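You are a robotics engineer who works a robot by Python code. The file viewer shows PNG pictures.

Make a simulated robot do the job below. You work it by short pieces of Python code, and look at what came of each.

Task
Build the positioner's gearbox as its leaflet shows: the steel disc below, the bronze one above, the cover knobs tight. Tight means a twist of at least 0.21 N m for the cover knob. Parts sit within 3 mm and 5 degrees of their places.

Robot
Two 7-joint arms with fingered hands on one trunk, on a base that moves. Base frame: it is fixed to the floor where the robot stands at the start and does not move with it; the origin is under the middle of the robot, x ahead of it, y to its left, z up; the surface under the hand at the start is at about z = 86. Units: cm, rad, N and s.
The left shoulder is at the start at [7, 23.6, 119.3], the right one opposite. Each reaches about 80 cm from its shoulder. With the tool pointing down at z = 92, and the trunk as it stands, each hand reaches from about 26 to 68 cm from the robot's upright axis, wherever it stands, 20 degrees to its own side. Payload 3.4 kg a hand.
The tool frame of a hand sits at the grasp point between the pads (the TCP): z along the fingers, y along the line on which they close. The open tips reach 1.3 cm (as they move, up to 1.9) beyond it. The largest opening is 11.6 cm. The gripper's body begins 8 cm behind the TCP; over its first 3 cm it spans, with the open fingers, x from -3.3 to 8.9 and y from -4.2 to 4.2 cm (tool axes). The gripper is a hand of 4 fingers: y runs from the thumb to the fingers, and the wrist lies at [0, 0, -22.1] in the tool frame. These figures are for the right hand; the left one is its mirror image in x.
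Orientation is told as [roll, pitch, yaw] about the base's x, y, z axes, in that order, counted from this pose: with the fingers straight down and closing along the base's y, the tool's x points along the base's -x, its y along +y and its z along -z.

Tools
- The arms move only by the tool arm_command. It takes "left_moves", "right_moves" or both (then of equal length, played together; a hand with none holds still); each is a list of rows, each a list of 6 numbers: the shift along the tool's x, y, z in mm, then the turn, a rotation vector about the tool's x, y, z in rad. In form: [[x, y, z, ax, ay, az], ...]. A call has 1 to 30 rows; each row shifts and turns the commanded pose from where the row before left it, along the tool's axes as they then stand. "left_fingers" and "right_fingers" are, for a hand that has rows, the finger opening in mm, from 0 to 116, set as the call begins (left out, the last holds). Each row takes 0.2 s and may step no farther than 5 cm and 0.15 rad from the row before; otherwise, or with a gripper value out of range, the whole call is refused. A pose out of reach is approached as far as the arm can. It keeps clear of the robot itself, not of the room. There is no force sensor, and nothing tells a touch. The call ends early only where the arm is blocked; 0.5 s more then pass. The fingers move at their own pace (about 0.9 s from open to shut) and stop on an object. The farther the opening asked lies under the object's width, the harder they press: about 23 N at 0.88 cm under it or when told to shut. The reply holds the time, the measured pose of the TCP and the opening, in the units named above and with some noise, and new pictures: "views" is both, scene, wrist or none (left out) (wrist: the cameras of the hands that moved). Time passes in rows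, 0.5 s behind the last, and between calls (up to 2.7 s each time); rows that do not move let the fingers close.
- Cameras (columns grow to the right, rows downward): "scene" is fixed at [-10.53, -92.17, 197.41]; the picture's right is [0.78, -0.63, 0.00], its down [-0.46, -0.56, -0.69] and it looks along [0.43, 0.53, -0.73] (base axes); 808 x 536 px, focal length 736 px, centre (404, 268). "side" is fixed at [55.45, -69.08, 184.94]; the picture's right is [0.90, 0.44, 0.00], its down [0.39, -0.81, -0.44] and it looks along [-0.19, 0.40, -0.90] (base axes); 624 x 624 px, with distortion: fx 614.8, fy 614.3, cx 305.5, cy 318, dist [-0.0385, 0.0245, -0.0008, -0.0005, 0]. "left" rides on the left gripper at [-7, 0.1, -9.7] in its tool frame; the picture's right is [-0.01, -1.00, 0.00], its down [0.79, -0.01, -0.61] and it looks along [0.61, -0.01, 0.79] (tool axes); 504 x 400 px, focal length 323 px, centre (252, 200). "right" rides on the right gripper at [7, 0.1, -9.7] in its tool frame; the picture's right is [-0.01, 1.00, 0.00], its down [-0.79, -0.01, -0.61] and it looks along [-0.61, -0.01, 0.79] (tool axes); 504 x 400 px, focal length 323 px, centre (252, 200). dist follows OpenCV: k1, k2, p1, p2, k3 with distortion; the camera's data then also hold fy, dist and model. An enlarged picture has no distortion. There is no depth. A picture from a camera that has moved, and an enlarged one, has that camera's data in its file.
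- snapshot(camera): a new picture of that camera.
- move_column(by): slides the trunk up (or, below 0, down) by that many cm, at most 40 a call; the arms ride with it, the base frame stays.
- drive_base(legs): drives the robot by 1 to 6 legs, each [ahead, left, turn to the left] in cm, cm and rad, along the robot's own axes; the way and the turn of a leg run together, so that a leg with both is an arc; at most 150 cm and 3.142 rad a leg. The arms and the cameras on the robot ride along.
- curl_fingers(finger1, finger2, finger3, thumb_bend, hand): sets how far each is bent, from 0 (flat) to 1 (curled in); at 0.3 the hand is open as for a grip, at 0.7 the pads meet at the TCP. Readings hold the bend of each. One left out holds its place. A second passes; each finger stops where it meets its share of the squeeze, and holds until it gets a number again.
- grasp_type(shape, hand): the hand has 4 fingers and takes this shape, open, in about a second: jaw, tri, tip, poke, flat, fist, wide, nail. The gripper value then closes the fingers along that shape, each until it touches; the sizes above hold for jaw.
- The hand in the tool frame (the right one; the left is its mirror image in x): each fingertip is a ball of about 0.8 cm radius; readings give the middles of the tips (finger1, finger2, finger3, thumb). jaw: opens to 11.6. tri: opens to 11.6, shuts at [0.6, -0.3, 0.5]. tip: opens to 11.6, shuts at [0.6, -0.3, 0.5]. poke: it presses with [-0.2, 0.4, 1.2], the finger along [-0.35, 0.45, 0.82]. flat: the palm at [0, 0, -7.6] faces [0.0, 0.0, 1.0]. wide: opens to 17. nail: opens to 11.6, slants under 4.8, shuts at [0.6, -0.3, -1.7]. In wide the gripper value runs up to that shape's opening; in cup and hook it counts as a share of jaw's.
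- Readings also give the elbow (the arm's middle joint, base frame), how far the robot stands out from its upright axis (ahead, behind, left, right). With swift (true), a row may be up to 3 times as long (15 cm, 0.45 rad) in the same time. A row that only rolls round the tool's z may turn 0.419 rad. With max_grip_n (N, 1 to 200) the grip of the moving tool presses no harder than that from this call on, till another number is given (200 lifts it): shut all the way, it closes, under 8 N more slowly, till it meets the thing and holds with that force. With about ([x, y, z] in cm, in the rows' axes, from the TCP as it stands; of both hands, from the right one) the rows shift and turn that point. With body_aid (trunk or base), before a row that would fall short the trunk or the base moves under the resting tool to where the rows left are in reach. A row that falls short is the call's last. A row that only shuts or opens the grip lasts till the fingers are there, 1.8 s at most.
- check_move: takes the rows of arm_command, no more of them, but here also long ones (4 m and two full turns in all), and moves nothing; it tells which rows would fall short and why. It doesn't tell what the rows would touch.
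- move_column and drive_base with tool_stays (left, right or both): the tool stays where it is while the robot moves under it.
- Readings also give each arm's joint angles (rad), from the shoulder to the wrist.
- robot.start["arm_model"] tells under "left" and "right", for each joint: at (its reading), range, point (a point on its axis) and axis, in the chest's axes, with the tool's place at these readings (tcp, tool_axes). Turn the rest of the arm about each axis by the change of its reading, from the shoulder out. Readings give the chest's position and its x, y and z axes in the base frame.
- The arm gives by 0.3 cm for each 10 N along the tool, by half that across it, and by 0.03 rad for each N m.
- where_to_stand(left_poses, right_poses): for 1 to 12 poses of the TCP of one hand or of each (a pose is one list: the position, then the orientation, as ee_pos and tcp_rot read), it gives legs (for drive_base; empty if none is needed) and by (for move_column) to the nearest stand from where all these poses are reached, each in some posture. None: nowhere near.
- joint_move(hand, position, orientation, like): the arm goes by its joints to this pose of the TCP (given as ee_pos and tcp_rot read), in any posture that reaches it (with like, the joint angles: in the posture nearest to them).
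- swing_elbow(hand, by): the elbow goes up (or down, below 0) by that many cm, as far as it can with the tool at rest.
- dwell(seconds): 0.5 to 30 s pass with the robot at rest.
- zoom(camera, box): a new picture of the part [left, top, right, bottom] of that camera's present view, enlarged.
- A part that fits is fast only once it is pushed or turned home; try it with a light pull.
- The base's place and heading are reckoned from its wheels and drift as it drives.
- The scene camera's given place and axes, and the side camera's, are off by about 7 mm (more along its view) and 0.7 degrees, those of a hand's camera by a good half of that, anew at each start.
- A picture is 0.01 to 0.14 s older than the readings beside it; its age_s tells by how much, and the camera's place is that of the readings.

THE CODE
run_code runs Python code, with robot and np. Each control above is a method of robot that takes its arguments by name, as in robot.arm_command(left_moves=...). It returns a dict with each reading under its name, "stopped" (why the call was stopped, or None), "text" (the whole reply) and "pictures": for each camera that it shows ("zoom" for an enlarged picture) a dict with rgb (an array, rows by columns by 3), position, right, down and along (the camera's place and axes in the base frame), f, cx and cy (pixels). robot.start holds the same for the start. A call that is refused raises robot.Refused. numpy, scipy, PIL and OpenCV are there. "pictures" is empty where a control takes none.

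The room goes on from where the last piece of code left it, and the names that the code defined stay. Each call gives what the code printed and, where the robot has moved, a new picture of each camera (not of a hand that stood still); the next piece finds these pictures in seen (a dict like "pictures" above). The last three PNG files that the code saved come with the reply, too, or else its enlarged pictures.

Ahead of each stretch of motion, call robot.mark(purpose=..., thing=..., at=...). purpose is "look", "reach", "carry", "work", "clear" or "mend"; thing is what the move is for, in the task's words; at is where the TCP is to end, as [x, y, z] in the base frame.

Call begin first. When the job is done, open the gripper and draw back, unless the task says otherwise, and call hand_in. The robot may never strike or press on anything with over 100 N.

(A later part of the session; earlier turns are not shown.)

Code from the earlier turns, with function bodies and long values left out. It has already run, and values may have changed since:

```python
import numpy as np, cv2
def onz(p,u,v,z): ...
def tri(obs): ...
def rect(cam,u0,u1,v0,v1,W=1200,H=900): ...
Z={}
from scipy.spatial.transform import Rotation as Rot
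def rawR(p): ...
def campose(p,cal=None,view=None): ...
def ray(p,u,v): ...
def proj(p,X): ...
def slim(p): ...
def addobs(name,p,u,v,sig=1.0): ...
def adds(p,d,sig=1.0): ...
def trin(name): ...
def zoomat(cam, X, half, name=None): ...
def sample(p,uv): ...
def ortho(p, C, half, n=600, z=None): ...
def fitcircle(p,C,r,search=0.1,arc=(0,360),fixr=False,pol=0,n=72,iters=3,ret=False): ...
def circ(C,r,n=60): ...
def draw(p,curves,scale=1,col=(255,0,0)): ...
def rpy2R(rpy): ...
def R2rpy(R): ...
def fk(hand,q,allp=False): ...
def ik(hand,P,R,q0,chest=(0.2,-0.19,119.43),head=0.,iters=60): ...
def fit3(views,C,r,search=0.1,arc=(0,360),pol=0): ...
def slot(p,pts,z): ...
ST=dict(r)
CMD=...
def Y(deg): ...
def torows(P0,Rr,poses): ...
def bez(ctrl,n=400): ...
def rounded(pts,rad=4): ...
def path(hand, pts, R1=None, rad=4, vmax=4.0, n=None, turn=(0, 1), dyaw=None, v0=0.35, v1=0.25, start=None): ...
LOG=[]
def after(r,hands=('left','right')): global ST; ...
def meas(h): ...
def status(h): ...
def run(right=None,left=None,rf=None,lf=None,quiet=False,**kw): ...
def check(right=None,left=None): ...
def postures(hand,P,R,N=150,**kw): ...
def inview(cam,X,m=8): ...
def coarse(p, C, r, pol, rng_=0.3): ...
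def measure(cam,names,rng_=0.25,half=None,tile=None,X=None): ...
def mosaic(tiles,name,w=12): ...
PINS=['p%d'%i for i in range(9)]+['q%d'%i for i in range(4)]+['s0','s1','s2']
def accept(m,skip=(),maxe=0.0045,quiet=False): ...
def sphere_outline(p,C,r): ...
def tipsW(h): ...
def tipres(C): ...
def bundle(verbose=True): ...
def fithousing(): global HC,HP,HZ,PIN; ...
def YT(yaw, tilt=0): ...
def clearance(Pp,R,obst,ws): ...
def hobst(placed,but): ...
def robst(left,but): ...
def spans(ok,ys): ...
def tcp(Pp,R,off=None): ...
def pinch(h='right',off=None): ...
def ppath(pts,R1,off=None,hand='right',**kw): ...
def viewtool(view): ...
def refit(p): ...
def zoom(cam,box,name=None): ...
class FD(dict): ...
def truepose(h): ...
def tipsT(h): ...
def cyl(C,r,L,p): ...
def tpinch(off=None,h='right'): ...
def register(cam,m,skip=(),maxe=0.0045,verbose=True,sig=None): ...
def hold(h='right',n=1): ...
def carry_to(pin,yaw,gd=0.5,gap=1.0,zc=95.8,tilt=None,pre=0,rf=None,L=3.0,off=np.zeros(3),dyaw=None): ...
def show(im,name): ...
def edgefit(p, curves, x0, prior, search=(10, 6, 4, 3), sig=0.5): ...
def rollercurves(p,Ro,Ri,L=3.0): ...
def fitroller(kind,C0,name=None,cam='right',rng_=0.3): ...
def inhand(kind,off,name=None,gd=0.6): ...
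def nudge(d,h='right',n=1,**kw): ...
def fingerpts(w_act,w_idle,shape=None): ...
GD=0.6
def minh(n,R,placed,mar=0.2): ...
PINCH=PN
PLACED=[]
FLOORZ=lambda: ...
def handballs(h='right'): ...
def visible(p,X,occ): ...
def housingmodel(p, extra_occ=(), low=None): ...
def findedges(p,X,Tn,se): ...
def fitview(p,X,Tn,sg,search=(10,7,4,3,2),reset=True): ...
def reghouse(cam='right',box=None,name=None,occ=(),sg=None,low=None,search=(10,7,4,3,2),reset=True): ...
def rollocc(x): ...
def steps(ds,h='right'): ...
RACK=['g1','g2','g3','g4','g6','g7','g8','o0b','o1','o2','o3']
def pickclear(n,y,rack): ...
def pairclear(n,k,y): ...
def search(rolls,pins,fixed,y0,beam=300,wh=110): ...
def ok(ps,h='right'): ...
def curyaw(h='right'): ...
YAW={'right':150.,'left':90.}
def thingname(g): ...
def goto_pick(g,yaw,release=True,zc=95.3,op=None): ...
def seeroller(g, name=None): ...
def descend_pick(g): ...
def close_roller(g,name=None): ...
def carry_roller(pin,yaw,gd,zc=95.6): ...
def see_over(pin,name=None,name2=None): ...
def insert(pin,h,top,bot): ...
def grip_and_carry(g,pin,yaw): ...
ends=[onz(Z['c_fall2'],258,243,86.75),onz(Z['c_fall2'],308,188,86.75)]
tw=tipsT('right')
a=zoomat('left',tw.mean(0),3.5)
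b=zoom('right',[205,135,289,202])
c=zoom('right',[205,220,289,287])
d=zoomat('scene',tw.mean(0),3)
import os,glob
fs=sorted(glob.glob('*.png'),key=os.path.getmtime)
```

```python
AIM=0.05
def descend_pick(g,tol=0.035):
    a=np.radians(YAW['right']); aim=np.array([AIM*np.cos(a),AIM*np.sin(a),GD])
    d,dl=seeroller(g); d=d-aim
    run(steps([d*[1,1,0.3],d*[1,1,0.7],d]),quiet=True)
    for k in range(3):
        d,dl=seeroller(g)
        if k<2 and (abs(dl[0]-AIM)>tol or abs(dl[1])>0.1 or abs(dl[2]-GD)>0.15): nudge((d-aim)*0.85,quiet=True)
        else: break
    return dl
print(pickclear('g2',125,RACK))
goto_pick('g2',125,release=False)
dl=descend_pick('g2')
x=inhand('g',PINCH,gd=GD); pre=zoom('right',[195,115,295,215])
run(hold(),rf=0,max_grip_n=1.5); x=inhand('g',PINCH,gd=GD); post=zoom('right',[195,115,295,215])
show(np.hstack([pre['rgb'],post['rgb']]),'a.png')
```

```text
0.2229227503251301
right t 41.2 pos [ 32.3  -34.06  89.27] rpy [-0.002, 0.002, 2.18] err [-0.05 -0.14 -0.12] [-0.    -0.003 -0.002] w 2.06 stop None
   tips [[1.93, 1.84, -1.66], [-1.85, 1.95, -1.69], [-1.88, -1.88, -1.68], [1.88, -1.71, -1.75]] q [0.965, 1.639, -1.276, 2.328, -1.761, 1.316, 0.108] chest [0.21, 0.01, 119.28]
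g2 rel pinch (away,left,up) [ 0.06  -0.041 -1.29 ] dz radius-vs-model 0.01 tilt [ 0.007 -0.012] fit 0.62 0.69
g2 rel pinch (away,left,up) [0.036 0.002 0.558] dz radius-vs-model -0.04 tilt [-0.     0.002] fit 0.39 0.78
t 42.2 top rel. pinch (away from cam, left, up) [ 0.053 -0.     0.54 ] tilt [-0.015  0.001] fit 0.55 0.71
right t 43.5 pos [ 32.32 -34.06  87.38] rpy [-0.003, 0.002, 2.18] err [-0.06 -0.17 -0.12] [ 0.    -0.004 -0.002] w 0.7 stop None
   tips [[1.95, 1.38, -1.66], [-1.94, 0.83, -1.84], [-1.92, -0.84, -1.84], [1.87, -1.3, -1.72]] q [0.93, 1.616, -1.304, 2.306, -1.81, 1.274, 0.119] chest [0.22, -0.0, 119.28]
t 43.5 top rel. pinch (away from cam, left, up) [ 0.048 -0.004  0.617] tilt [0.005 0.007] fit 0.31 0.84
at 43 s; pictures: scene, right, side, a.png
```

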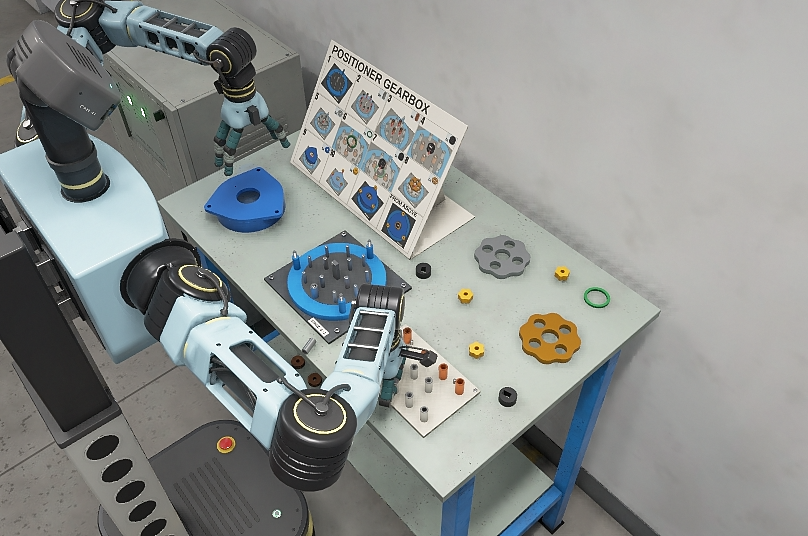

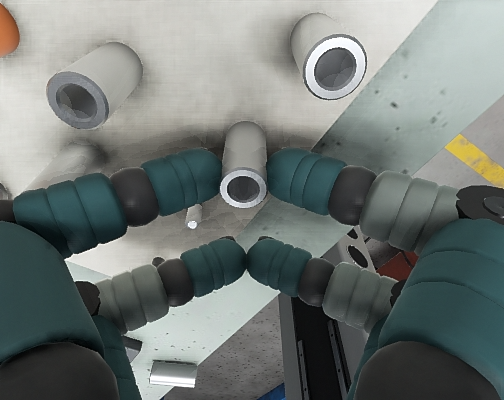

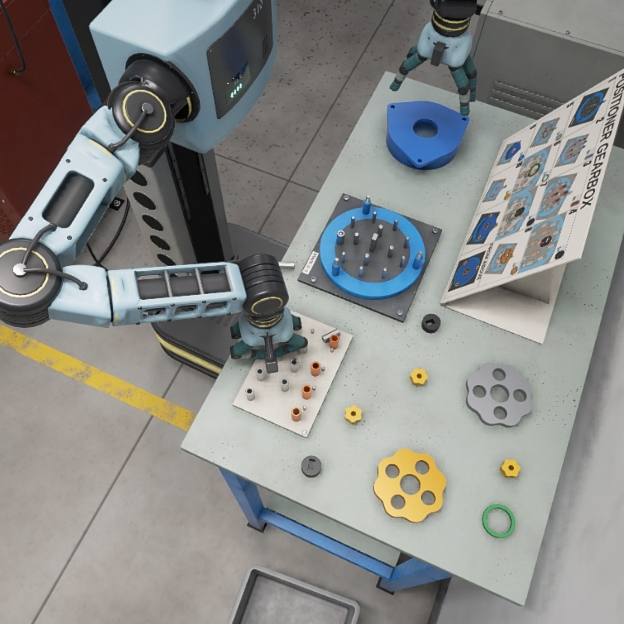

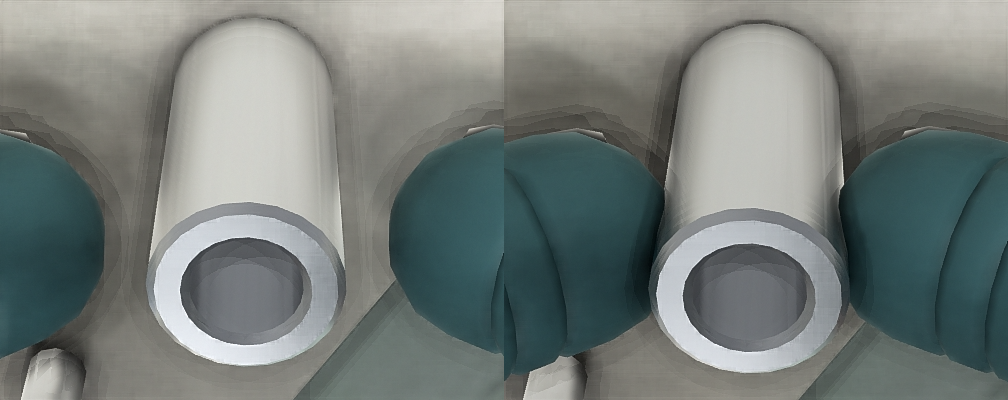

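```python
def inhand2(kind,name=None):
    P,R=truepose('right'); Pp=P+R@PINCH; x,e,inl=fitroller(kind,Pp+[0,0,GD],name)
    Rz=Rot.from_euler('z',R2rpy(R)[2]).as_matrix(); d=Rz.T@(x[:3]-Pp); t=Rz.T@np.r_[x[3:],0]
    print('t',ST['clock'],'rel',d.round(3),'q',round(d[0]+0.63*d[2],3),'tilt',t[:2].round(3),'fit',round(e,2),round(inl,2),'w',ST['right_grip_width'])
    return x,d,t,inl
robot.mark(purpose='carry',thing='grey roller',at=tcp(PIN['p3'],Y(105)).tolist())
inhand2('g')
nudge([0,0,0.55],n=3,quiet=True); inhand2('g')
r=robot.dwell(seconds=1.5); after(r); x,d,t,inl=inhand2('g','a.png')
```

```text
t 43.5 rel [ 0.048 -0.004  0.617] q 0.437 tilt [0.005 0.007] fit 0.31 0.84 w 0.7
t 44.5 rel [0.052 0.01  0.617] q 0.441 tilt [-0.009  0.004] fit 0.47 0.8 w 0.69
t 46.0 rel [0.053 0.01  0.617] q 0.441 tilt [-0.009  0.005] fit 0.47 0.82 w 0.69
at 46 s; pictures: scene, right, side, a.png
```

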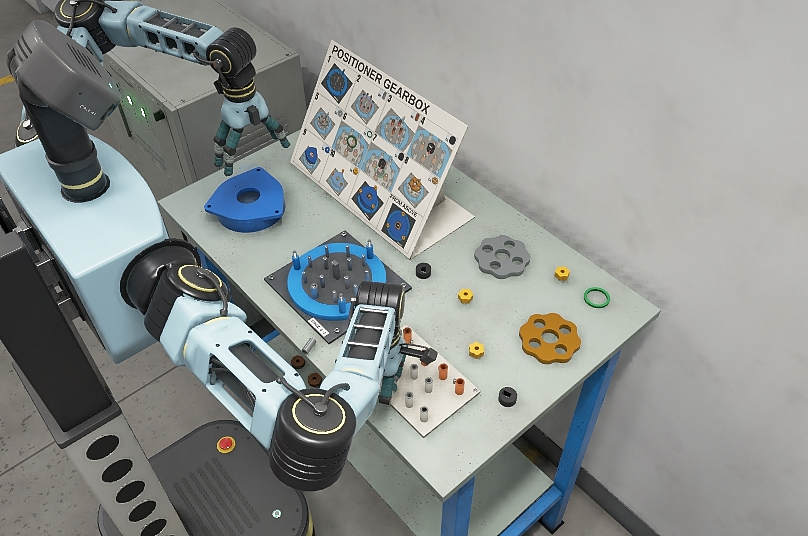

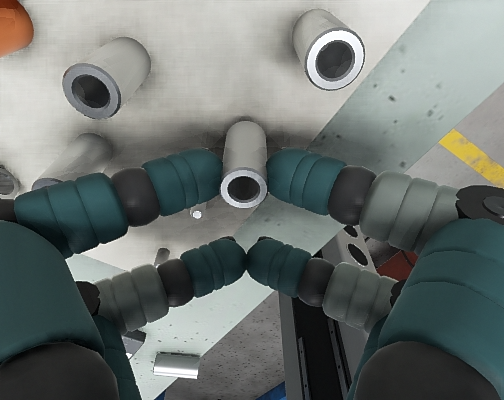

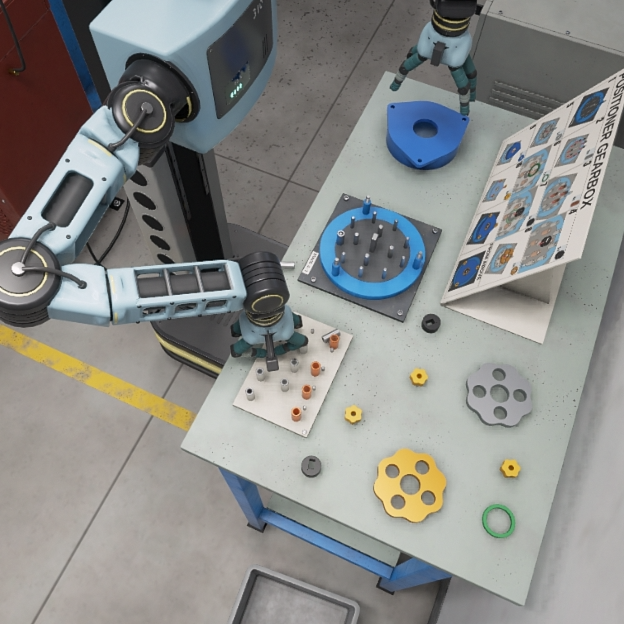

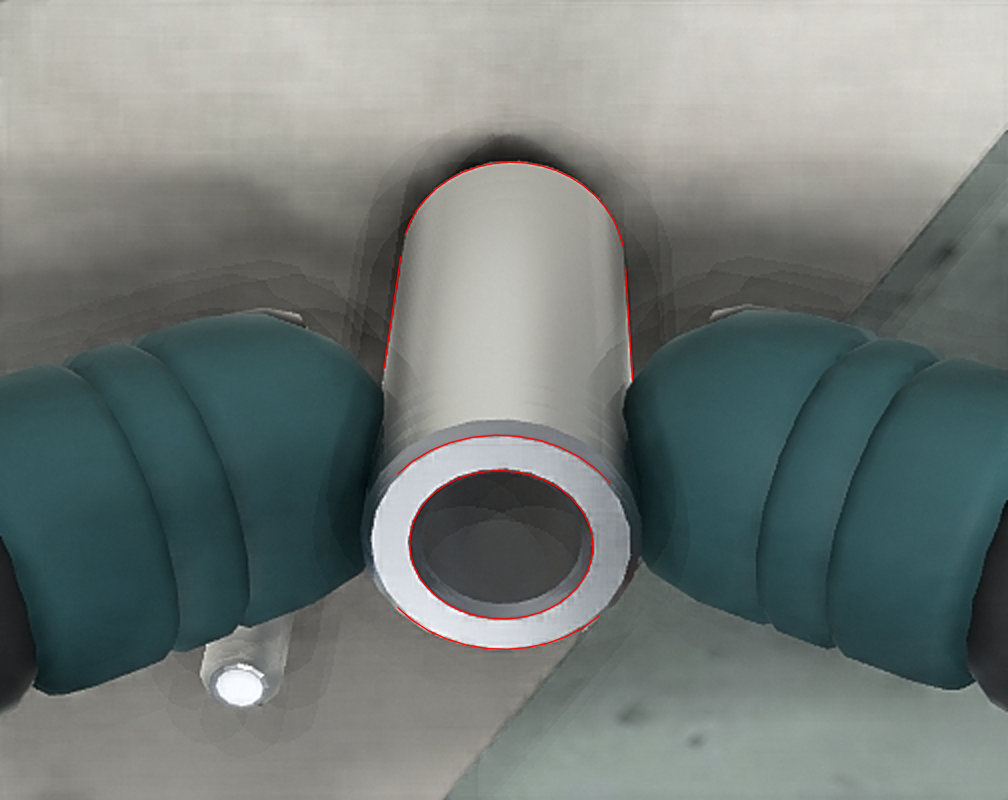

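```python
def carry_roller(pin,yaw,gd,zc=95.6,slow=(0.3,0.7,1.3),vmax=2.4):
    R1=Y(yaw); ps0=steps([[0,0,z] for z in slow]); a=pinch()+[0,0,slow[-1]]; b=PIN[pin]+[0,0,0.8+3-gd]
    ps=path('right',[[a[0],a[1],zc],[b[0],b[1],zc+1.0],b],R1,rad=[3.2,2.5],vmax=vmax,turn=(0.15,0.95),dyaw=yaw-YAW['right'],start=(a,CMD['right'][1]))
    ps=ps0+[(P-R@PINCH,R) for P,R in ps]; ok(ps)
    robot.mark(purpose='carry',thing=thingname(pin),at=tcp(PIN[pin]-[0,0,gd],R1).tolist())
    run(ps); YAW['right']=yaw
def see_over(pin,name=None,name2=None):
    if ST['right_grip_width']<0.3: raise RuntimeError('lost it')
    x,d,t,inl0=inhand2(pin[0],name2); xt=truepose('right'); xl=(x[:3]-xt[0])@xt[1]
    p,X,own,r_,w=reghouse('right',[40,0,460,330],name,rollocc(x))
    P,R=truepose('right'); top=P+R@xl; bot=top+3*np.r_[x[3:],-1]; print('top-pin',(top-PIN[pin]).round(3),'bottom-pin',(bot-PIN[pin]).round(3))
    inl=((np.abs(r_)<.8)&(w>.3)).mean()
    return top,bot,min(inl,inl0),x
RACK.remove('g2')
carry_roller('p4',142,0.62)
top,bot,inl,x=see_over('p4','b.png')
```

```text
right t 50.7 pos [33.8  -4.21 92.35] rpy [-0.002, 0.002, 2.481] err [ 0.05 -0.01 -0.16] [ 0.    -0.003  0.003] w 0.69 stop None
   tips [[1.95, 1.38, -1.66], [-1.94, 0.83, -1.84], [-1.89, -0.66, -1.78], [1.87, -1.3, -1.72]] q [1.204, 0.503, -1.396, 2.128, -1.854, 1.73, 0.665] chest [0.27, 0.11, 119.29]
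t 50.7 rel [0.082 0.008 0.558] q 0.433 tilt [-0.012  0.003] fit 0.38 0.77 w 0.69
housing reg right [-0.053  0.017 -0.056 -0.001 -0.001  0.003] n 135 med 0.28 inl 0.74
top-pin [0.029 0.075 3.636] bottom-pin [0.052 0.044 0.636]
at 51 s; pictures: scene, right, side, b.png
```

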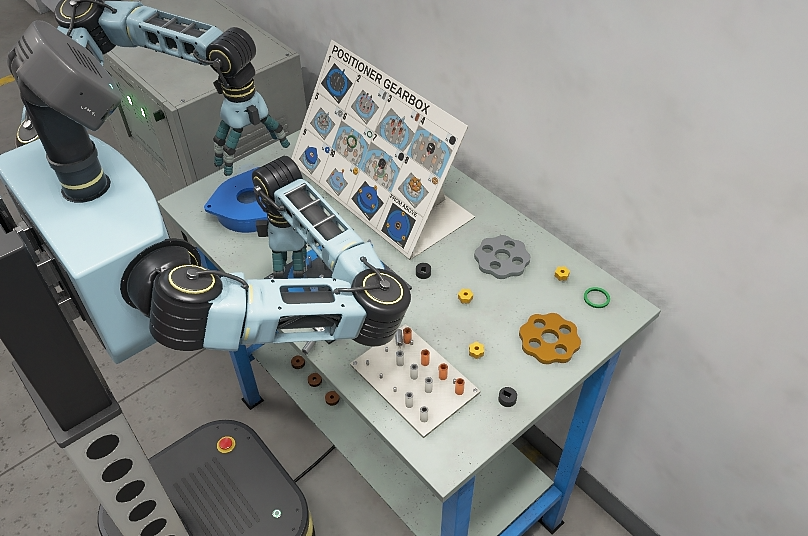

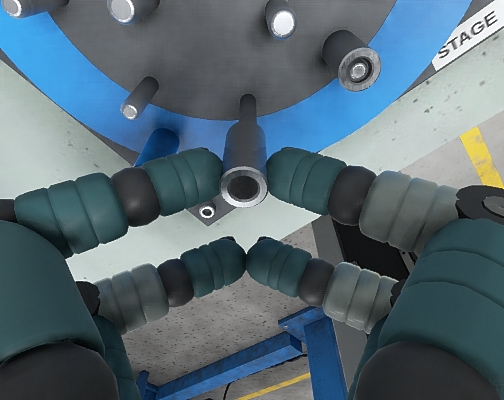

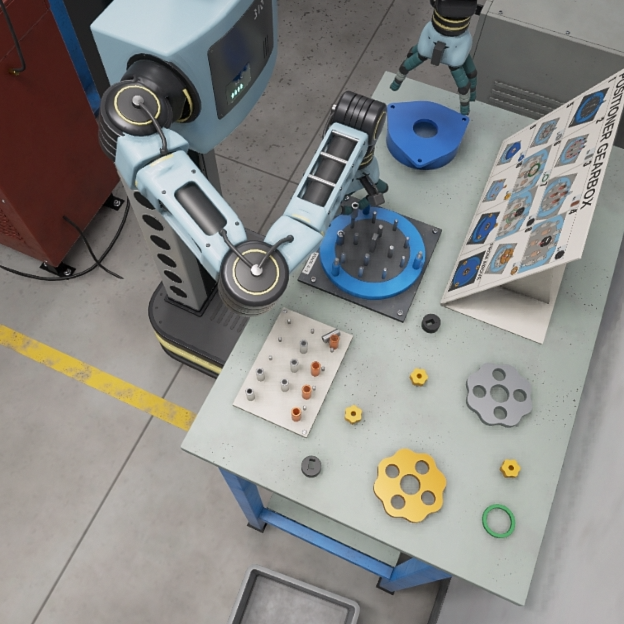

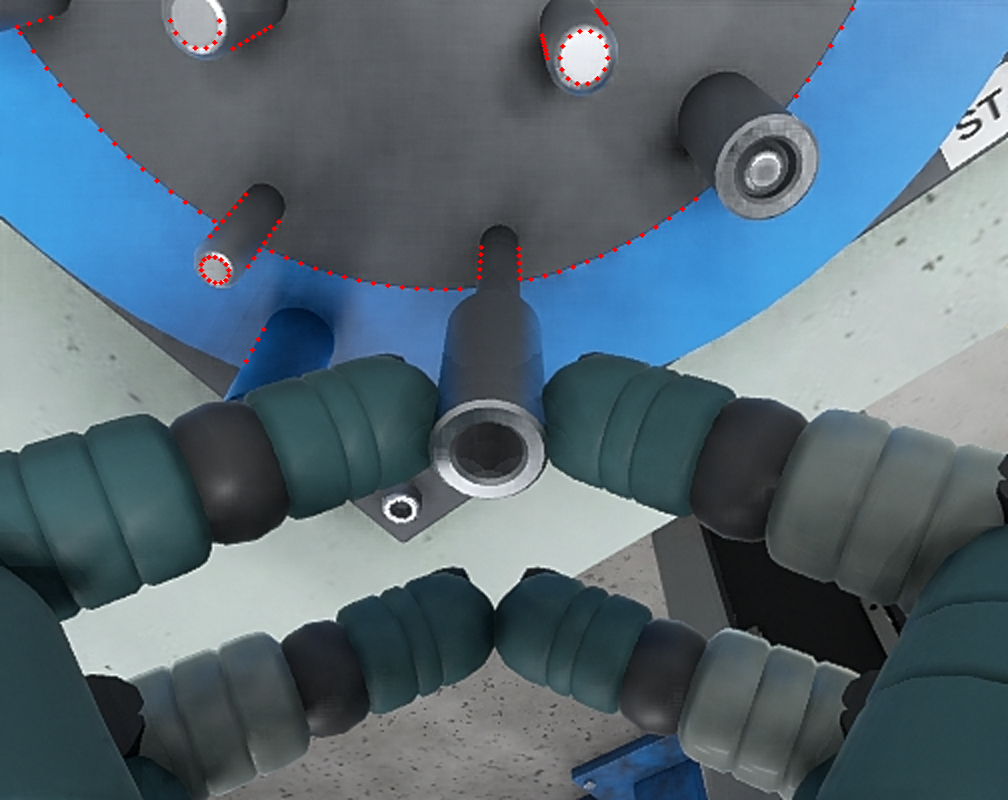

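```python
h=minh('p4',Y(142),PLACED,0.25); print('h',h)
insert('p4',h,top,bot); x,d,t,inl=inhand2('g'); PLACED.append('p4')
def handpts(w_act,w_idle,far=False):
    pts,rad=fingerpts(*((w_idle,w_act) if far else (w_act,w_idle))); pts=list(pts);rad=list(rad)
    for x in(1.9,-1.9):
        for sg in(1,-1):
            for t in np.linspace(0,1,5): pts.append(np.array([x,sg*(5.9-2.9*t),-4.4-4.2*t]));rad.append(1.15)
    for x in(-1.8,0,1.8):
        for y in(-2.7,0,2.7):
            for z in(-9,-11,-13): pts.append(np.array([x,y,z]));rad.append(1.55)
    for z in(-16,-19,-22): pts.append(np.array([0,0,z]));rad.append(4.6)
    pts.append(np.array([7.2,0,-10]));rad.append(2.0)
    return np.array(pts),np.array(rad)
def clear2(Pp,R,off,obst,w,far):
    ob=np.array(obst); pts,rad=handpts(w,w,far); W=Pp+(pts-off)@R.T
    dr=np.maximum(0,np.linalg.norm(W[:,None,:2]-ob[None,:,:2],axis=2)-ob[None,:,3]); dz=np.maximum(0,W[:,None,2]-ob[None,:,2])
    return min((np.hypot(dr,dz)-rad[:,None]).min(),(W[:,2]-rad-86.1).min())
PF=np.array([-1.9,0,-1.75])
for n in ['p0','p1','p2','p3','p6','p7','p8']:
    out=[]
    for az in range(0,360,15):   # direction in which the fingers point
        R=YT(az+180,-90); hs=[h for h in np.arange(0.6,2.2,0.1) if clear2(PIN[n]+[0,0,h-0.6],R,PF,hobst(PINS[:9],n),1.9,True)>0.2]
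        if hs: out.append((az,round(float(hs[0]),1)))
    print(n,out)
print(YT(180,-90))
for n in RACK: print(n[:2],'',' '.join('%3d'%min(99,round(10*pickclear(n,y,RACK))) for y in np.arange(20,300,10)))
```

```text
h 0.5
right t 52.4 pos [33.73 -4.14 89.36] rpy [-0.002, 0.002, 2.481] err [ 0.03  0.11 -0.02] [ 0.    -0.003  0.003] w 0.68 stop None
   tips [[1.95, 1.38, -1.66], [-1.94, 0.83, -1.84], [-1.89, -0.66, -1.78], [1.87, -1.3, -1.72]] q [1.157, 0.511, -1.45, 2.108, -1.929, 1.676, 0.648] chest [0.28, 0.11, 119.29]
t 52.4 rel [ 0.069 -0.     0.585] q 0.438 tilt [-0.023 -0.   ] fit 0.21 0.87 w 0.68
p0 [(165, 0.6), (180, 0.6), (195, 1.7), (210, 1.8), (225, 1.7), (240, 1.7)]
p1 [(120, 1.9), (135, 1.7), (150, 1.8), (165, 1.8), (180, 1.8), (240, 1.8), (255, 1.8), (270, 1.8), (285, 1.9), (300, 1.8)]
p2 [(180, 1.8), (195, 1.7), (210, 1.8), (225, 1.8), (240, 0.9), (255, 0.6)]
p3 [(0, 1.7), (285, 0.6), (300, 0.6), (315, 1.7), (330, 1.8), (345, 1.7)]
p6 [(45, 0.6), (60, 0.6), (75, 1.7), (90, 1.8), (105, 1.7), (120, 1.7)]
p7 [(0, 1.9), (15, 1.9), (30, 1.8), (45, 1.8), (60, 1.8), (120, 1.8), (135, 1.8), (150, 1.8), (165, 1.7), (180, 2.0)]
p8 [(60, 1.8), (75, 1.7), (90, 1.8), (105, 1.8), (120, 0.9), (135, 0.6)]
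[[ 0. -0.  1.]
 [-0. -1. -0.]
 [ 1.  0. -0.]]
g3   -9  -9  -9  -7   0  -2  -6  -5  -3   1   4   2   3   4  -1  -6  -7  -7  -3   2  -1  -6  -8  -9  -8  -8  -8  -9
g4   -3   2  -1  -6  -8  -9  -8  -8  -8  -9  -9  -7  -3   2  -1  -6  -7  -7  -3   2   8  13  17  20  15  12  13   9
g6   -4  -1  -3  -5  -6  -9  -7  -4   2   2  -1  -1   2   4  -1  -6  -7  -7  -3   2  -3  -6  -8  -9  -8  -8  -9  -9
g7   -8  -9  -9  -8  -8  -9  -8  -8  -8  -9  -9  -7  -3   2  -1  -6  -7  -7  -3   2  -1  -6  -8  -9  -8  -8  -9  -9
g8   -9  -9  -8  -7  -8  -9  -8  -8  -8  -9  -9  -7  -9  -9  -9  -8  -7  -8  -9  -9  -9  -7   0  -2  -6  -7  -9  -6
o0   12  20  27  33  33  28  22  16   9   3  -1  -1   2   3  -3  -7  -9  -6  -3  -4  -7  -5  -5  -9  -7  -4   2  -2
o1   -3  -4  -7  -5  -4   0   0  -5  -9  -9  -9  -8  -6  -8  -9  -9  -9  -8  -8  -8  -9  -8  -9  -9  -9  -8  -8  -9
o2   -3   2  -3  -8  -9  -9  -9  -8  -9  -9  -9  -9  -9  -8  -9  -9  -9  -8  -9  -9  -8  -9  -9  -9  -9  -8  -8  -9
o3   -2   2  -4  -9  -9  -9  -9  -8  -9  -9  -9  -9  -6  -1  -4  -8  -7  -6  -2   3   0  -1   2   8  15  12  13  19
at 52 s; pictures: scene, right, side, 419_zoom.png
```

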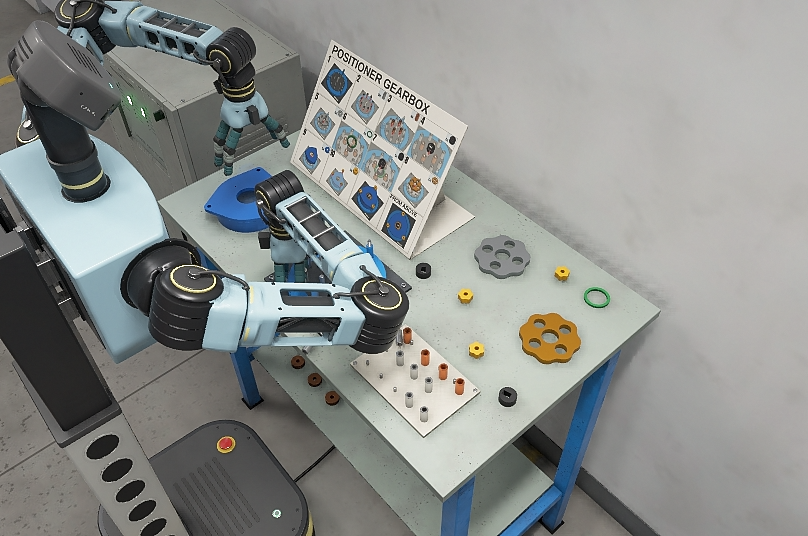

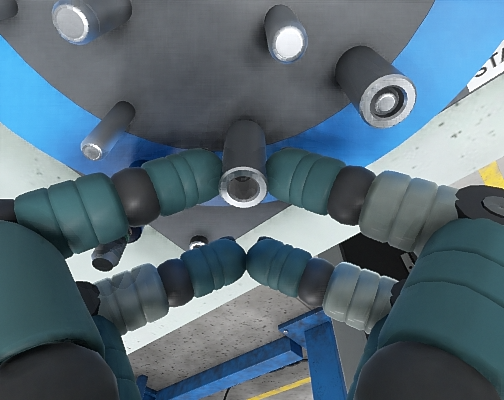

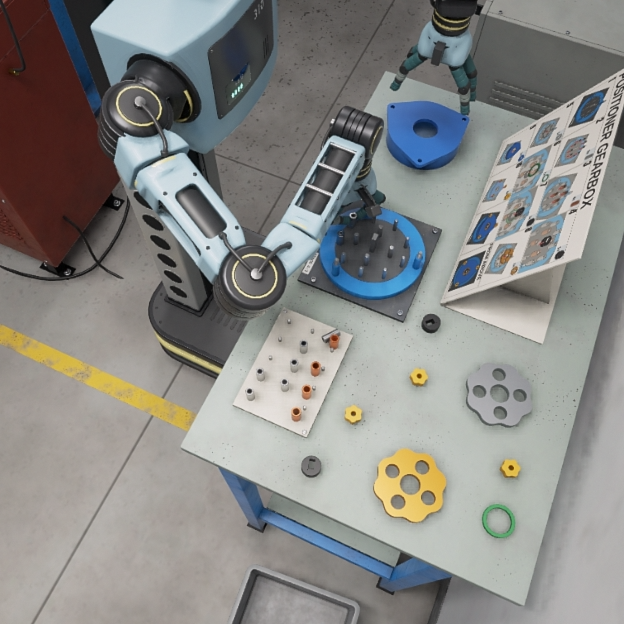

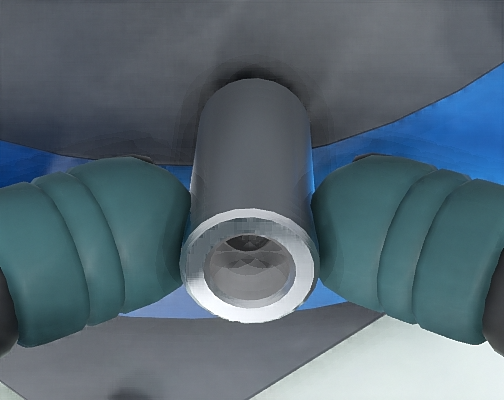

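```python
for pins in (['p0','p1','p2','p3','p7'],['p0','p1','p2','p3','p8']):
    b=search(['g3','g4','g6','g7','g8'],pins,['o0b','o1','o2','o3'],142); print(b[0],b[4])
def grip_checked(g,F=1.5):
    dl=descend_pick(g); q0=dl[0]+0.63*dl[2]; print('q before',round(q0,3))
    run(hold(),rf=0,max_grip_n=F,quiet=True); x,d,t,inl=inhand2(g[0]); q1=d[0]+0.63*d[2]
    if abs(d[0]-AIM)>0.06 or not -0.01<q1-q0<0.1 or inl<0.55 or np.abs(t).max()>0.05: raise RuntimeError('shifted on closing')
    return d
goto_pick('g3',122)
d=grip_checked('g3')
```

```text
653.0 [('g3', 120, 'p3', 105, 0.7), ('g6', 105, 'p1', 80, 0.0), ('g4', 30, 'p2', 25, 0.0), ('g7', 150, 'p0', 190, 1.1), ('g8', 245, 'p7', 265, 0.7)]
604.0 [('g3', 120, 'p3', 105, 0.7), ('g6', 105, 'p1', 80, 0.0), ('g4', 30, 'p2', 25, 0.0), ('g7', 150, 'p0', 190, 1.1), ('g8', 245, 'p8', 270, 0.2)]
right t 57.2 pos [ 32.46 -37.58  89.36] rpy [0.001, 0.001, 2.134] err [-0.08  0.08 -0.03] [-0.001  0.     0.005] w 2.12 stop None
   tips [[1.92, 1.86, -1.75], [-1.91, 1.8, -1.77], [-1.88, -1.77, -1.8], [1.86, -1.87, -1.74]] q [0.974, 1.716, -1.286, 2.264, -1.709, 1.281, 0.019] chest [0.28, -0.05, 119.23]
g3 rel pinch (away,left,up) [-0.078 -0.055 -1.292] dz radius-vs-model 0.09 tilt [ 0.001 -0.006] fit 0.37 0.74
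g3 rel pinch (away,left,up) [0.15  0.044 0.552] dz radius-vs-model -0.03 tilt [ 0.003 -0.006] fit 0.48 0.7
g3 rel pinch (away,left,up) [0.12  0.049 0.568] dz radius-vs-model -0.05 tilt [ 0.003 -0.006] fit 0.45 0.66
g3 rel pinch (away,left,up) [0.034 0.034 0.626] dz radius-vs-model 0.03 tilt [-0.001  0.002] fit 0.39 0.79
q before 0.428
t 60.5 rel [0.02  0.025 0.645] q 0.426 tilt [0.005 0.003] fit 0.36 0.82 w 0.65
at 60 s; pictures: scene, right, side, 431_zoom.png, 434_zoom.png, 437_zoom.png
```

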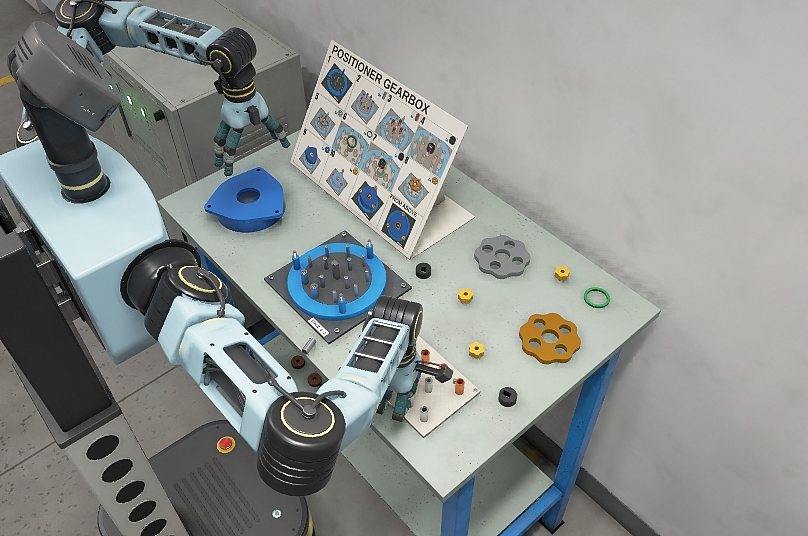

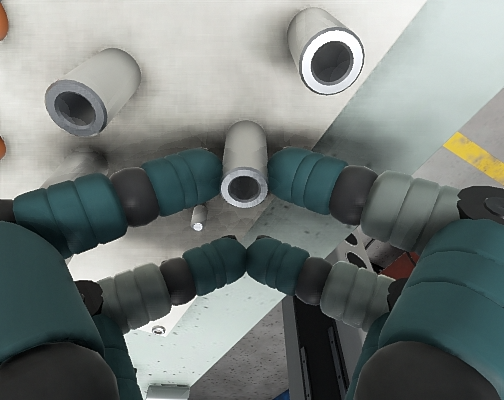

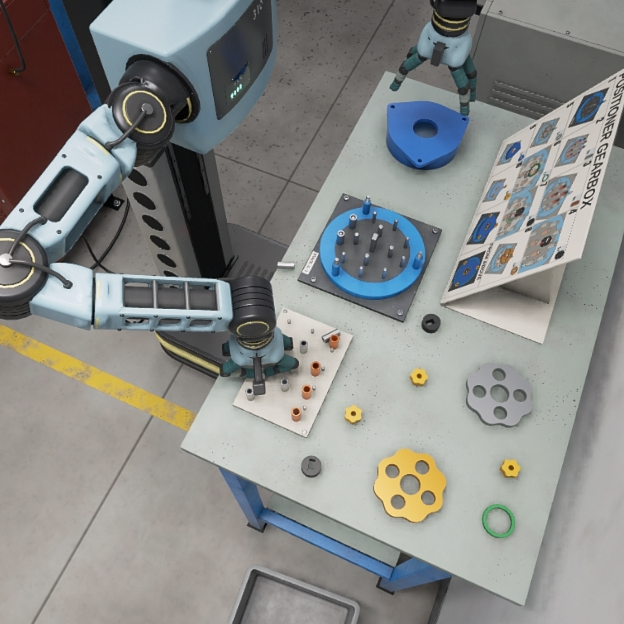

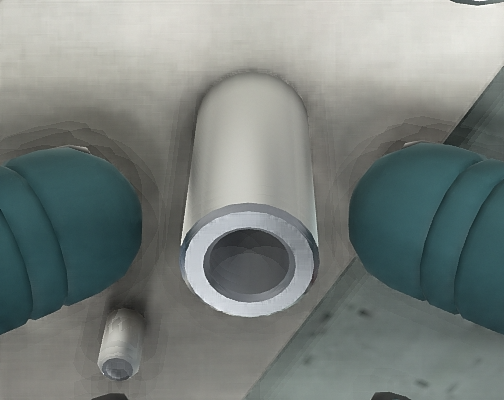

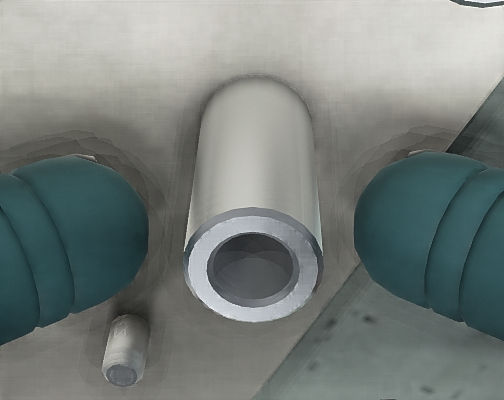

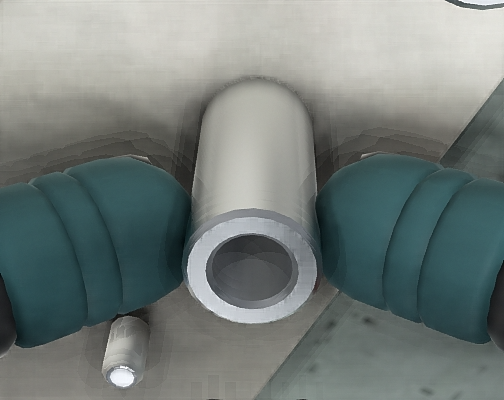

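```python
def lift_checked(g,d0,pin,yaw):
    robot.mark(purpose='carry',thing=thingname(g),at=tcp(PIN[pin],Y(yaw)).tolist())
    nudge([0,0,0.55],n=3,quiet=True); x,d,t,inl=inhand2(g[0])
    if abs((d[0]+0.63*d[2])-(d0[0]+0.63*d0[2]))>0.03 or abs(d[0]-AIM)>0.07: raise RuntimeError('drifting')
    return d
def place(pin,yaw,d,name='b.png'):
    carry_roller(pin,yaw,d[2])
    top,bot,inl,x=see_over(pin,name)
    if inl<0.5 or np.abs((bot-PIN[pin])[:2]).max()>0.45 or np.abs(x[3:]).max()>0.06: raise RuntimeError('check before inserting')
    h=minh(pin,Y(yaw),PLACED,0.25); print('h',h)
    if h>2.05: raise RuntimeError('too high')
    insert(pin,h,top,bot); x,d2,t,inl=inhand2(pin[0])
    if abs(d2[2]-d[2])>0.2 or np.abs(t).max()>0.08: raise RuntimeError('did not slide on')
    PLACED.append(pin)
d=lift_checked('g3',d,'p3',102); RACK.remove('g3')
place('p3',102,d)
```

```text
t 61.5 rel [0.017 0.036 0.654] q 0.429 tilt [-0.003  0.   ] fit 0.47 0.78 w 0.66
right t 68.0 pos [37.86 -0.66 92.35] rpy [0.001, 0.0, 1.781] err [-0.16  0.04 -0.13] [-0.     0.001  0.001] w 0.66 stop None
   tips [[1.96, 1.4, -1.74], [-1.99, 0.73, -1.79], [-1.87, -0.75, -1.82], [1.89, -1.31, -1.75]] q [1.22, 0.353, -1.382, 1.888, -1.868, 1.73, 1.271] chest [0.29, 0.03, 119.19]
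t 68.0 rel [-0.029  0.029  0.676] q 0.397 tilt [ 0.014 -0.002] fit 0.36 0.8 w 0.66
housing reg right [-0.113 -0.044  0.076  0.002  0.002  0.001] n 119 med 0.22 inl 0.82
top-pin [-0.084  0.022  3.592] bottom-pin [-0.088  0.064  0.592]
h 0.5
right t 70.2 pos [38.07 -0.76 89.25] rpy [0.001, 0.0, 1.781] err [-0.03 -0.   -0.14] [-0.     0.001  0.001] w 0.66 stop None
   tips [[1.96, 1.4, -1.74], [-1.99, 0.73, -1.79], [-1.87, -0.75, -1.82], [1.89, -1.31, -1.75]] q [1.178, 0.36, -1.429, 1.862, -1.927, 1.67, 1.248] chest [0.29, 0.05, 119.19]
t 70.2 rel [0.091 0.034 0.608] q 0.474 tilt [-0.018 -0.   ] fit 0.25 0.82 w 0.66
at 70 s; pictures: scene, right, side, b.png
```

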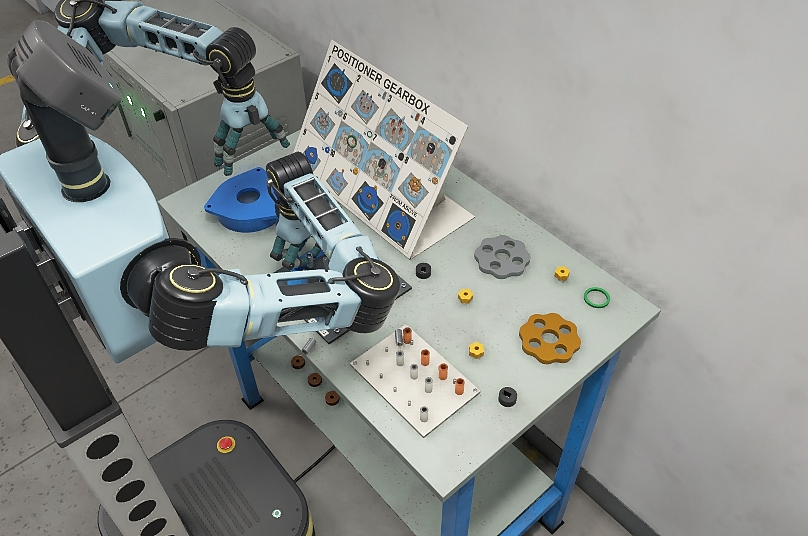

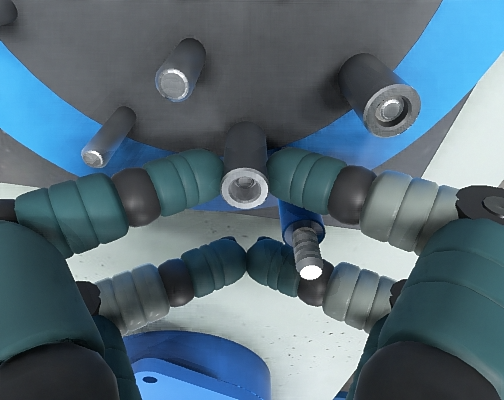

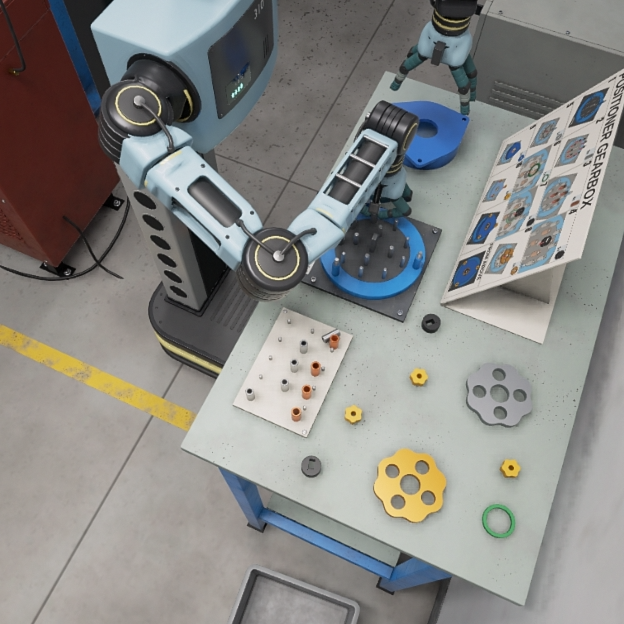

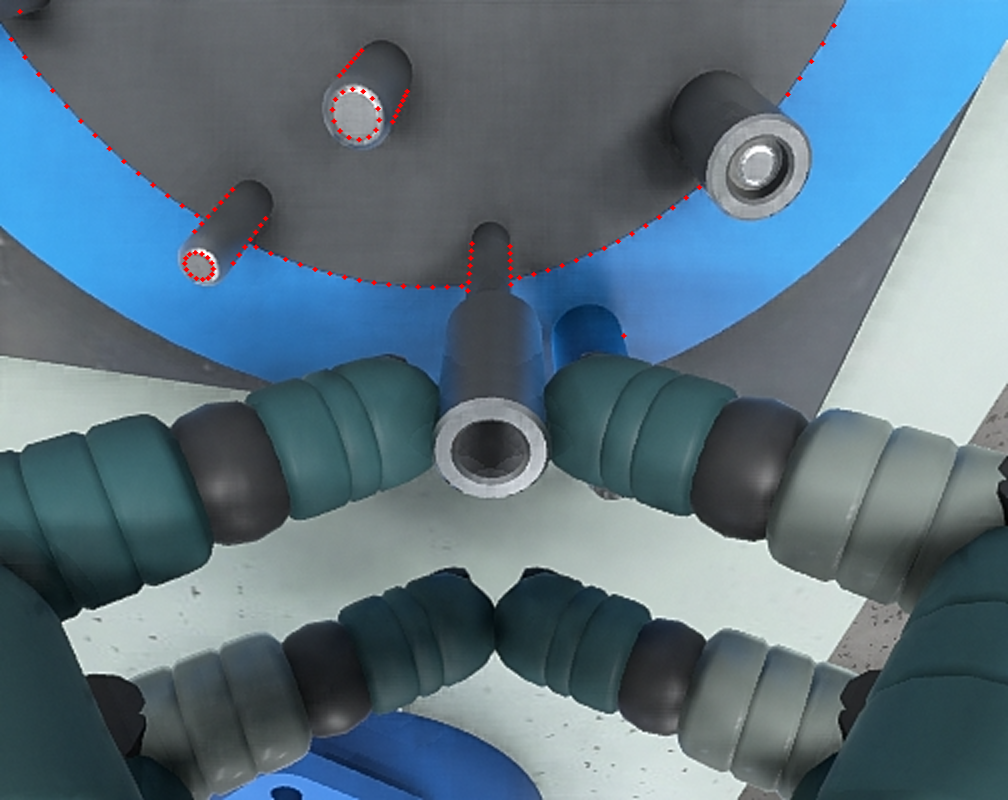

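```python
print([(y,round(pickclear('g6',y,RACK),2)) for y in range(90,165,5)])
goto_pick('g6',105)
d=grip_checked('g6')
d=lift_checked('g6',d,'p1',80); RACK.remove('g6')
place('p1',78,d)
```

```text
[(90, np.float64(-0.44)), (95, np.float64(-0.11)), (100, np.float64(0.18)), (105, np.float64(0.51)), (110, np.float64(0.24)), (115, np.float64(0.04)), (120, np.float64(-0.08)), (125, np.float64(-0.12)), (130, np.float64(-0.1)), (135, np.float64(-0.01)), (140, np.float64(0.17)), (145, np.float64(0.42)), (150, np.float64(0.41)), (155, np.float64(0.14)), (160, np.float64(-0.12))]
right t 75.1 pos [ 37.35 -29.55  89.28] rpy [0.004, -0.004, 1.833] err [ 0.01  0.18 -0.11] [0.003 0.005 0.   ] w 2.13 stop None
   tips [[1.94, 1.82, -1.66], [-1.8, 1.84, -1.78], [-1.97, -1.77, -1.83], [1.93, -1.96, -1.75]] q [1.023, 1.36, -1.253, 2.189, -1.787, 1.457, 0.56] chest [0.23, -0.05, 119.27]
g6 rel pinch (away,left,up) [-0.095  0.001 -1.27 ] dz radius-vs-model 0.05 tilt [ 0.    -0.007] fit 0.33 0.79
g6 rel pinch (away,left,up) [0.067 0.    0.609] dz radius-vs-model -0.03 tilt [0.    0.003] fit 0.32 0.81
q before 0.451
t 77.4 rel [ 0.065 -0.     0.651] q 0.475 tilt [-0.011  0.001] fit 0.28 0.78 w 0.74
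t 78.4 rel [0.067 0.022 0.663] q 0.485 tilt [-0.008 -0.02 ] fit 0.28 0.85 w 0.75
right t 83.6 pos [46.39 -3.36 92.42] rpy [-0.005, -0.002, 1.364] err [ 0.04 -0.15 -0.05] [ 0.001 -0.005  0.003] w 0.75 stop None
   tips [[1.88, 1.51, -1.79], [-1.99, 0.84, -1.81], [-1.97, -0.76, -1.76], [1.88, -1.35, -1.8]] q [1.237, 0.354, -1.321, 1.614, -1.887, 1.702, 1.405] chest [0.33, 0.03, 119.45]
t 83.6 rel [0.095 0.025 0.627] q 0.49 tilt [-0.02 -0.03] fit 0.24 0.84 w 0.75
housing reg right [0.072 0.078 0.03  0.003 0.001 0.   ] n 147 med 0.27 inl 0.76
top-pin [-0.028  0.024  3.715] bottom-pin [ 0.047 -0.053  0.715]
h 0.0
right t 85.4 pos [46.28 -3.05 88.79] rpy [-0.001, 0.0, 1.366] err [-0.04  0.13  0.03] [-0.    -0.001  0.005] w 0.73 stop None
   tips [[1.91, 1.34, -1.82], [-1.99, 0.84, -1.81], [-1.97, -0.76, -1.76], [1.93, -1.36, -1.74]] q [1.185, 0.349, -1.367, 1.583, -1.937, 1.635, 1.391] chest [0.35, 0.01, 119.45]
t 85.4 rel [-0.127 -0.232  0.551] q 0.22 tilt [-0.007 -0.021] fit 0.4 0.46 w 0.73
at 85 s; pictures: scene, right, side, b.png
```

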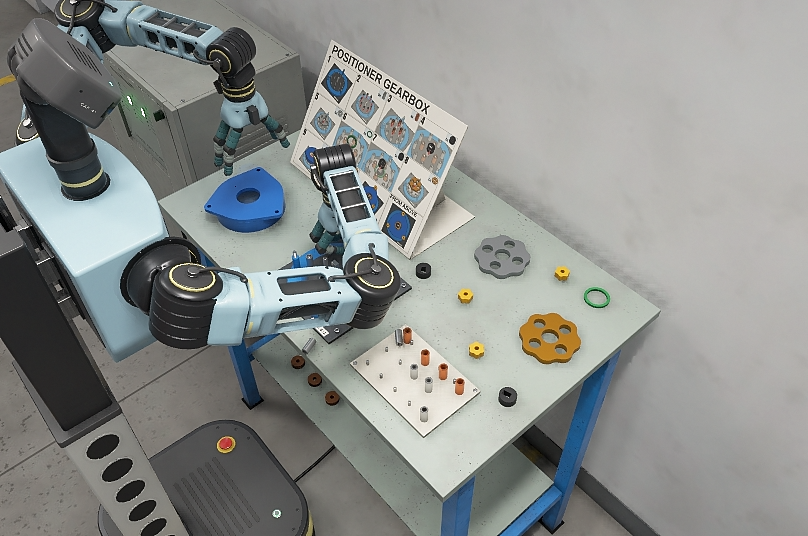

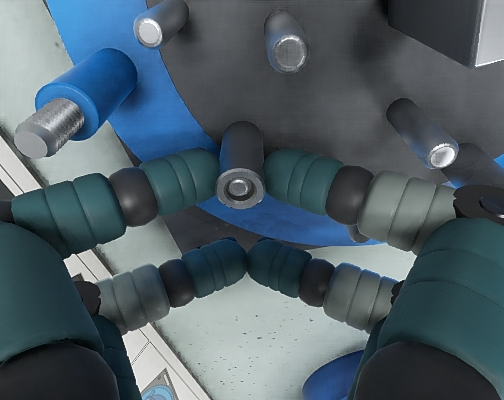

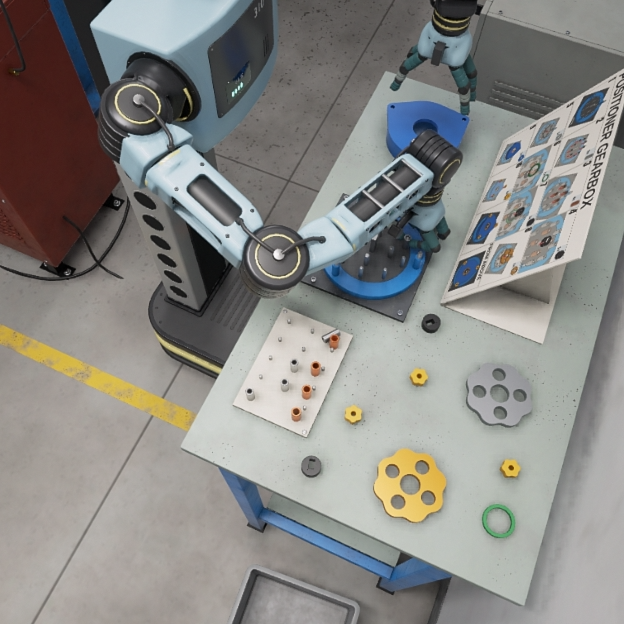

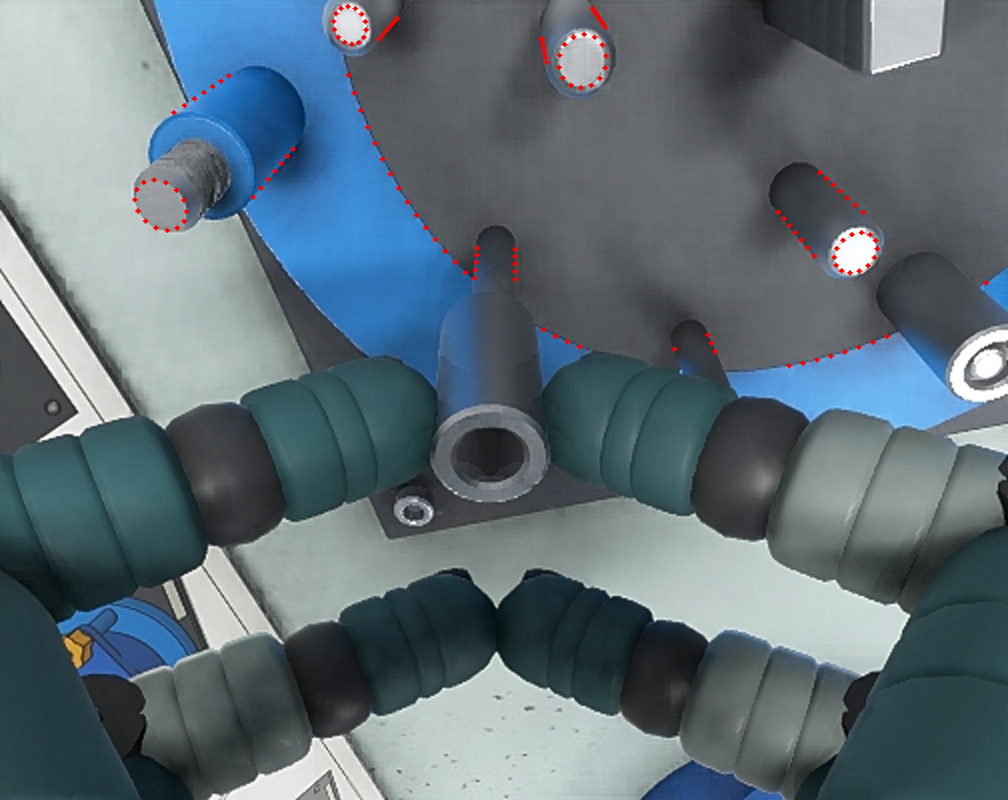

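```python
for pins in (['p0','p2','p7'],['p0','p2','p8']):
    b=search(['g4','g7','g8'],pins,['o0b','o1','o2','o3'],78,wh=80); print(b[0],b[4])
for n in RACK: print(n[:2],'',' '.join('%3d'%min(99,round(10*pickclear(n,y,RACK))) for y in np.arange(20,300,10)))
for n in ['p0','p2','p7','p8']: print(n,'',' '.join('%3d'%round(10*minh(n,Y(y),PLACED,0.25)) for y in np.arange(20,300,10)))
print('   ',' '.join('%3d'%y for y in np.arange(20,300,10)))
```

```text
442.0 [('g7', 150, 'p0', 185, 1.2), ('g8', 210, 'p7', 265, 0.7), ('g4', 270, 'p2', 270, 1.0)]
403.0 [('g7', 150, 'p0', 185, 1.2), ('g8', 210, 'p8', 270, 0.2), ('g4', 270, 'p2', 270, 1.0)]
g4    1   4   6   5   2  -2  -6  -5  -1   5   4   2   3   7  14  21  28  34  39  43  45  39  30  21  15  12  13   9
g7   -8  -9  -9  -8  -4   0  -1  -6  -7  -7  -7  -2   3   4  -1  -6  -7  -7  -3   2  -1  -6  -8  -9  -8  -8  -9  -9
g8   -9  -9  -8  -7  -8  -9  -8  -8  -8  -9  -9  -7  -3   1  -1  -6  -7  -7  -3   2   0  -1   2  -2  -6  -7  -9  -6
o0   12  20  27  33  38  42  44  43  40  36  26  18  12   9   3   1   2   5   1  -4  -7  -5   0   3   5   5   2  -2
o1   -3  -4  -7  -5   0   3   0  -5  -7  -7  -7  -5  -2  -2  -6  -9  -9  -8  -8  -8  -9  -8  -9  -9  -9  -8  -8  -9
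o2   -3   2  -3  -8  -9  -9  -9  -8  -9  -9  -9  -9  -9  -8  -9  -9  -9  -8  -9  -9  -8  -9  -9  -9  -9  -8  -8  -9
o3   -2   2  -4  -9  -9  -9  -9  -8  -9  -9  -9  -9  -6  -1  -4  -8  -7  -6  -2   3   0  -1   2   8  15  12  13  19
p0   26  26  26  26  15  17  18  26  26  26  26  26  26  17  17  17  15  12  23  23  22  18  18  18  18  26  26  26
p2    6   3   8   9   8  11  12   9  10  18  20  15  15  17  18  18  18  18  21  23  24  18  18  18  16  11  23  23
p7   18  18  21  23  24  13  15  17  22  23  23  23  22  26  26  26  26  26  26  26  26  26  26  24   6  16  22  23
p8   13  17  18  18  18  18  21  23  24  17  18  17  18  18  23  23  22  18  18  18  18  17  14   9   7   2   4   7
     20  30  40  50  60  70  80  90 100 110 120 130 140 150 160 170 180 190 200 210 220 230 240 250 260 270 280 290
at 85 s; pictures: none, as the robot has not moved
```

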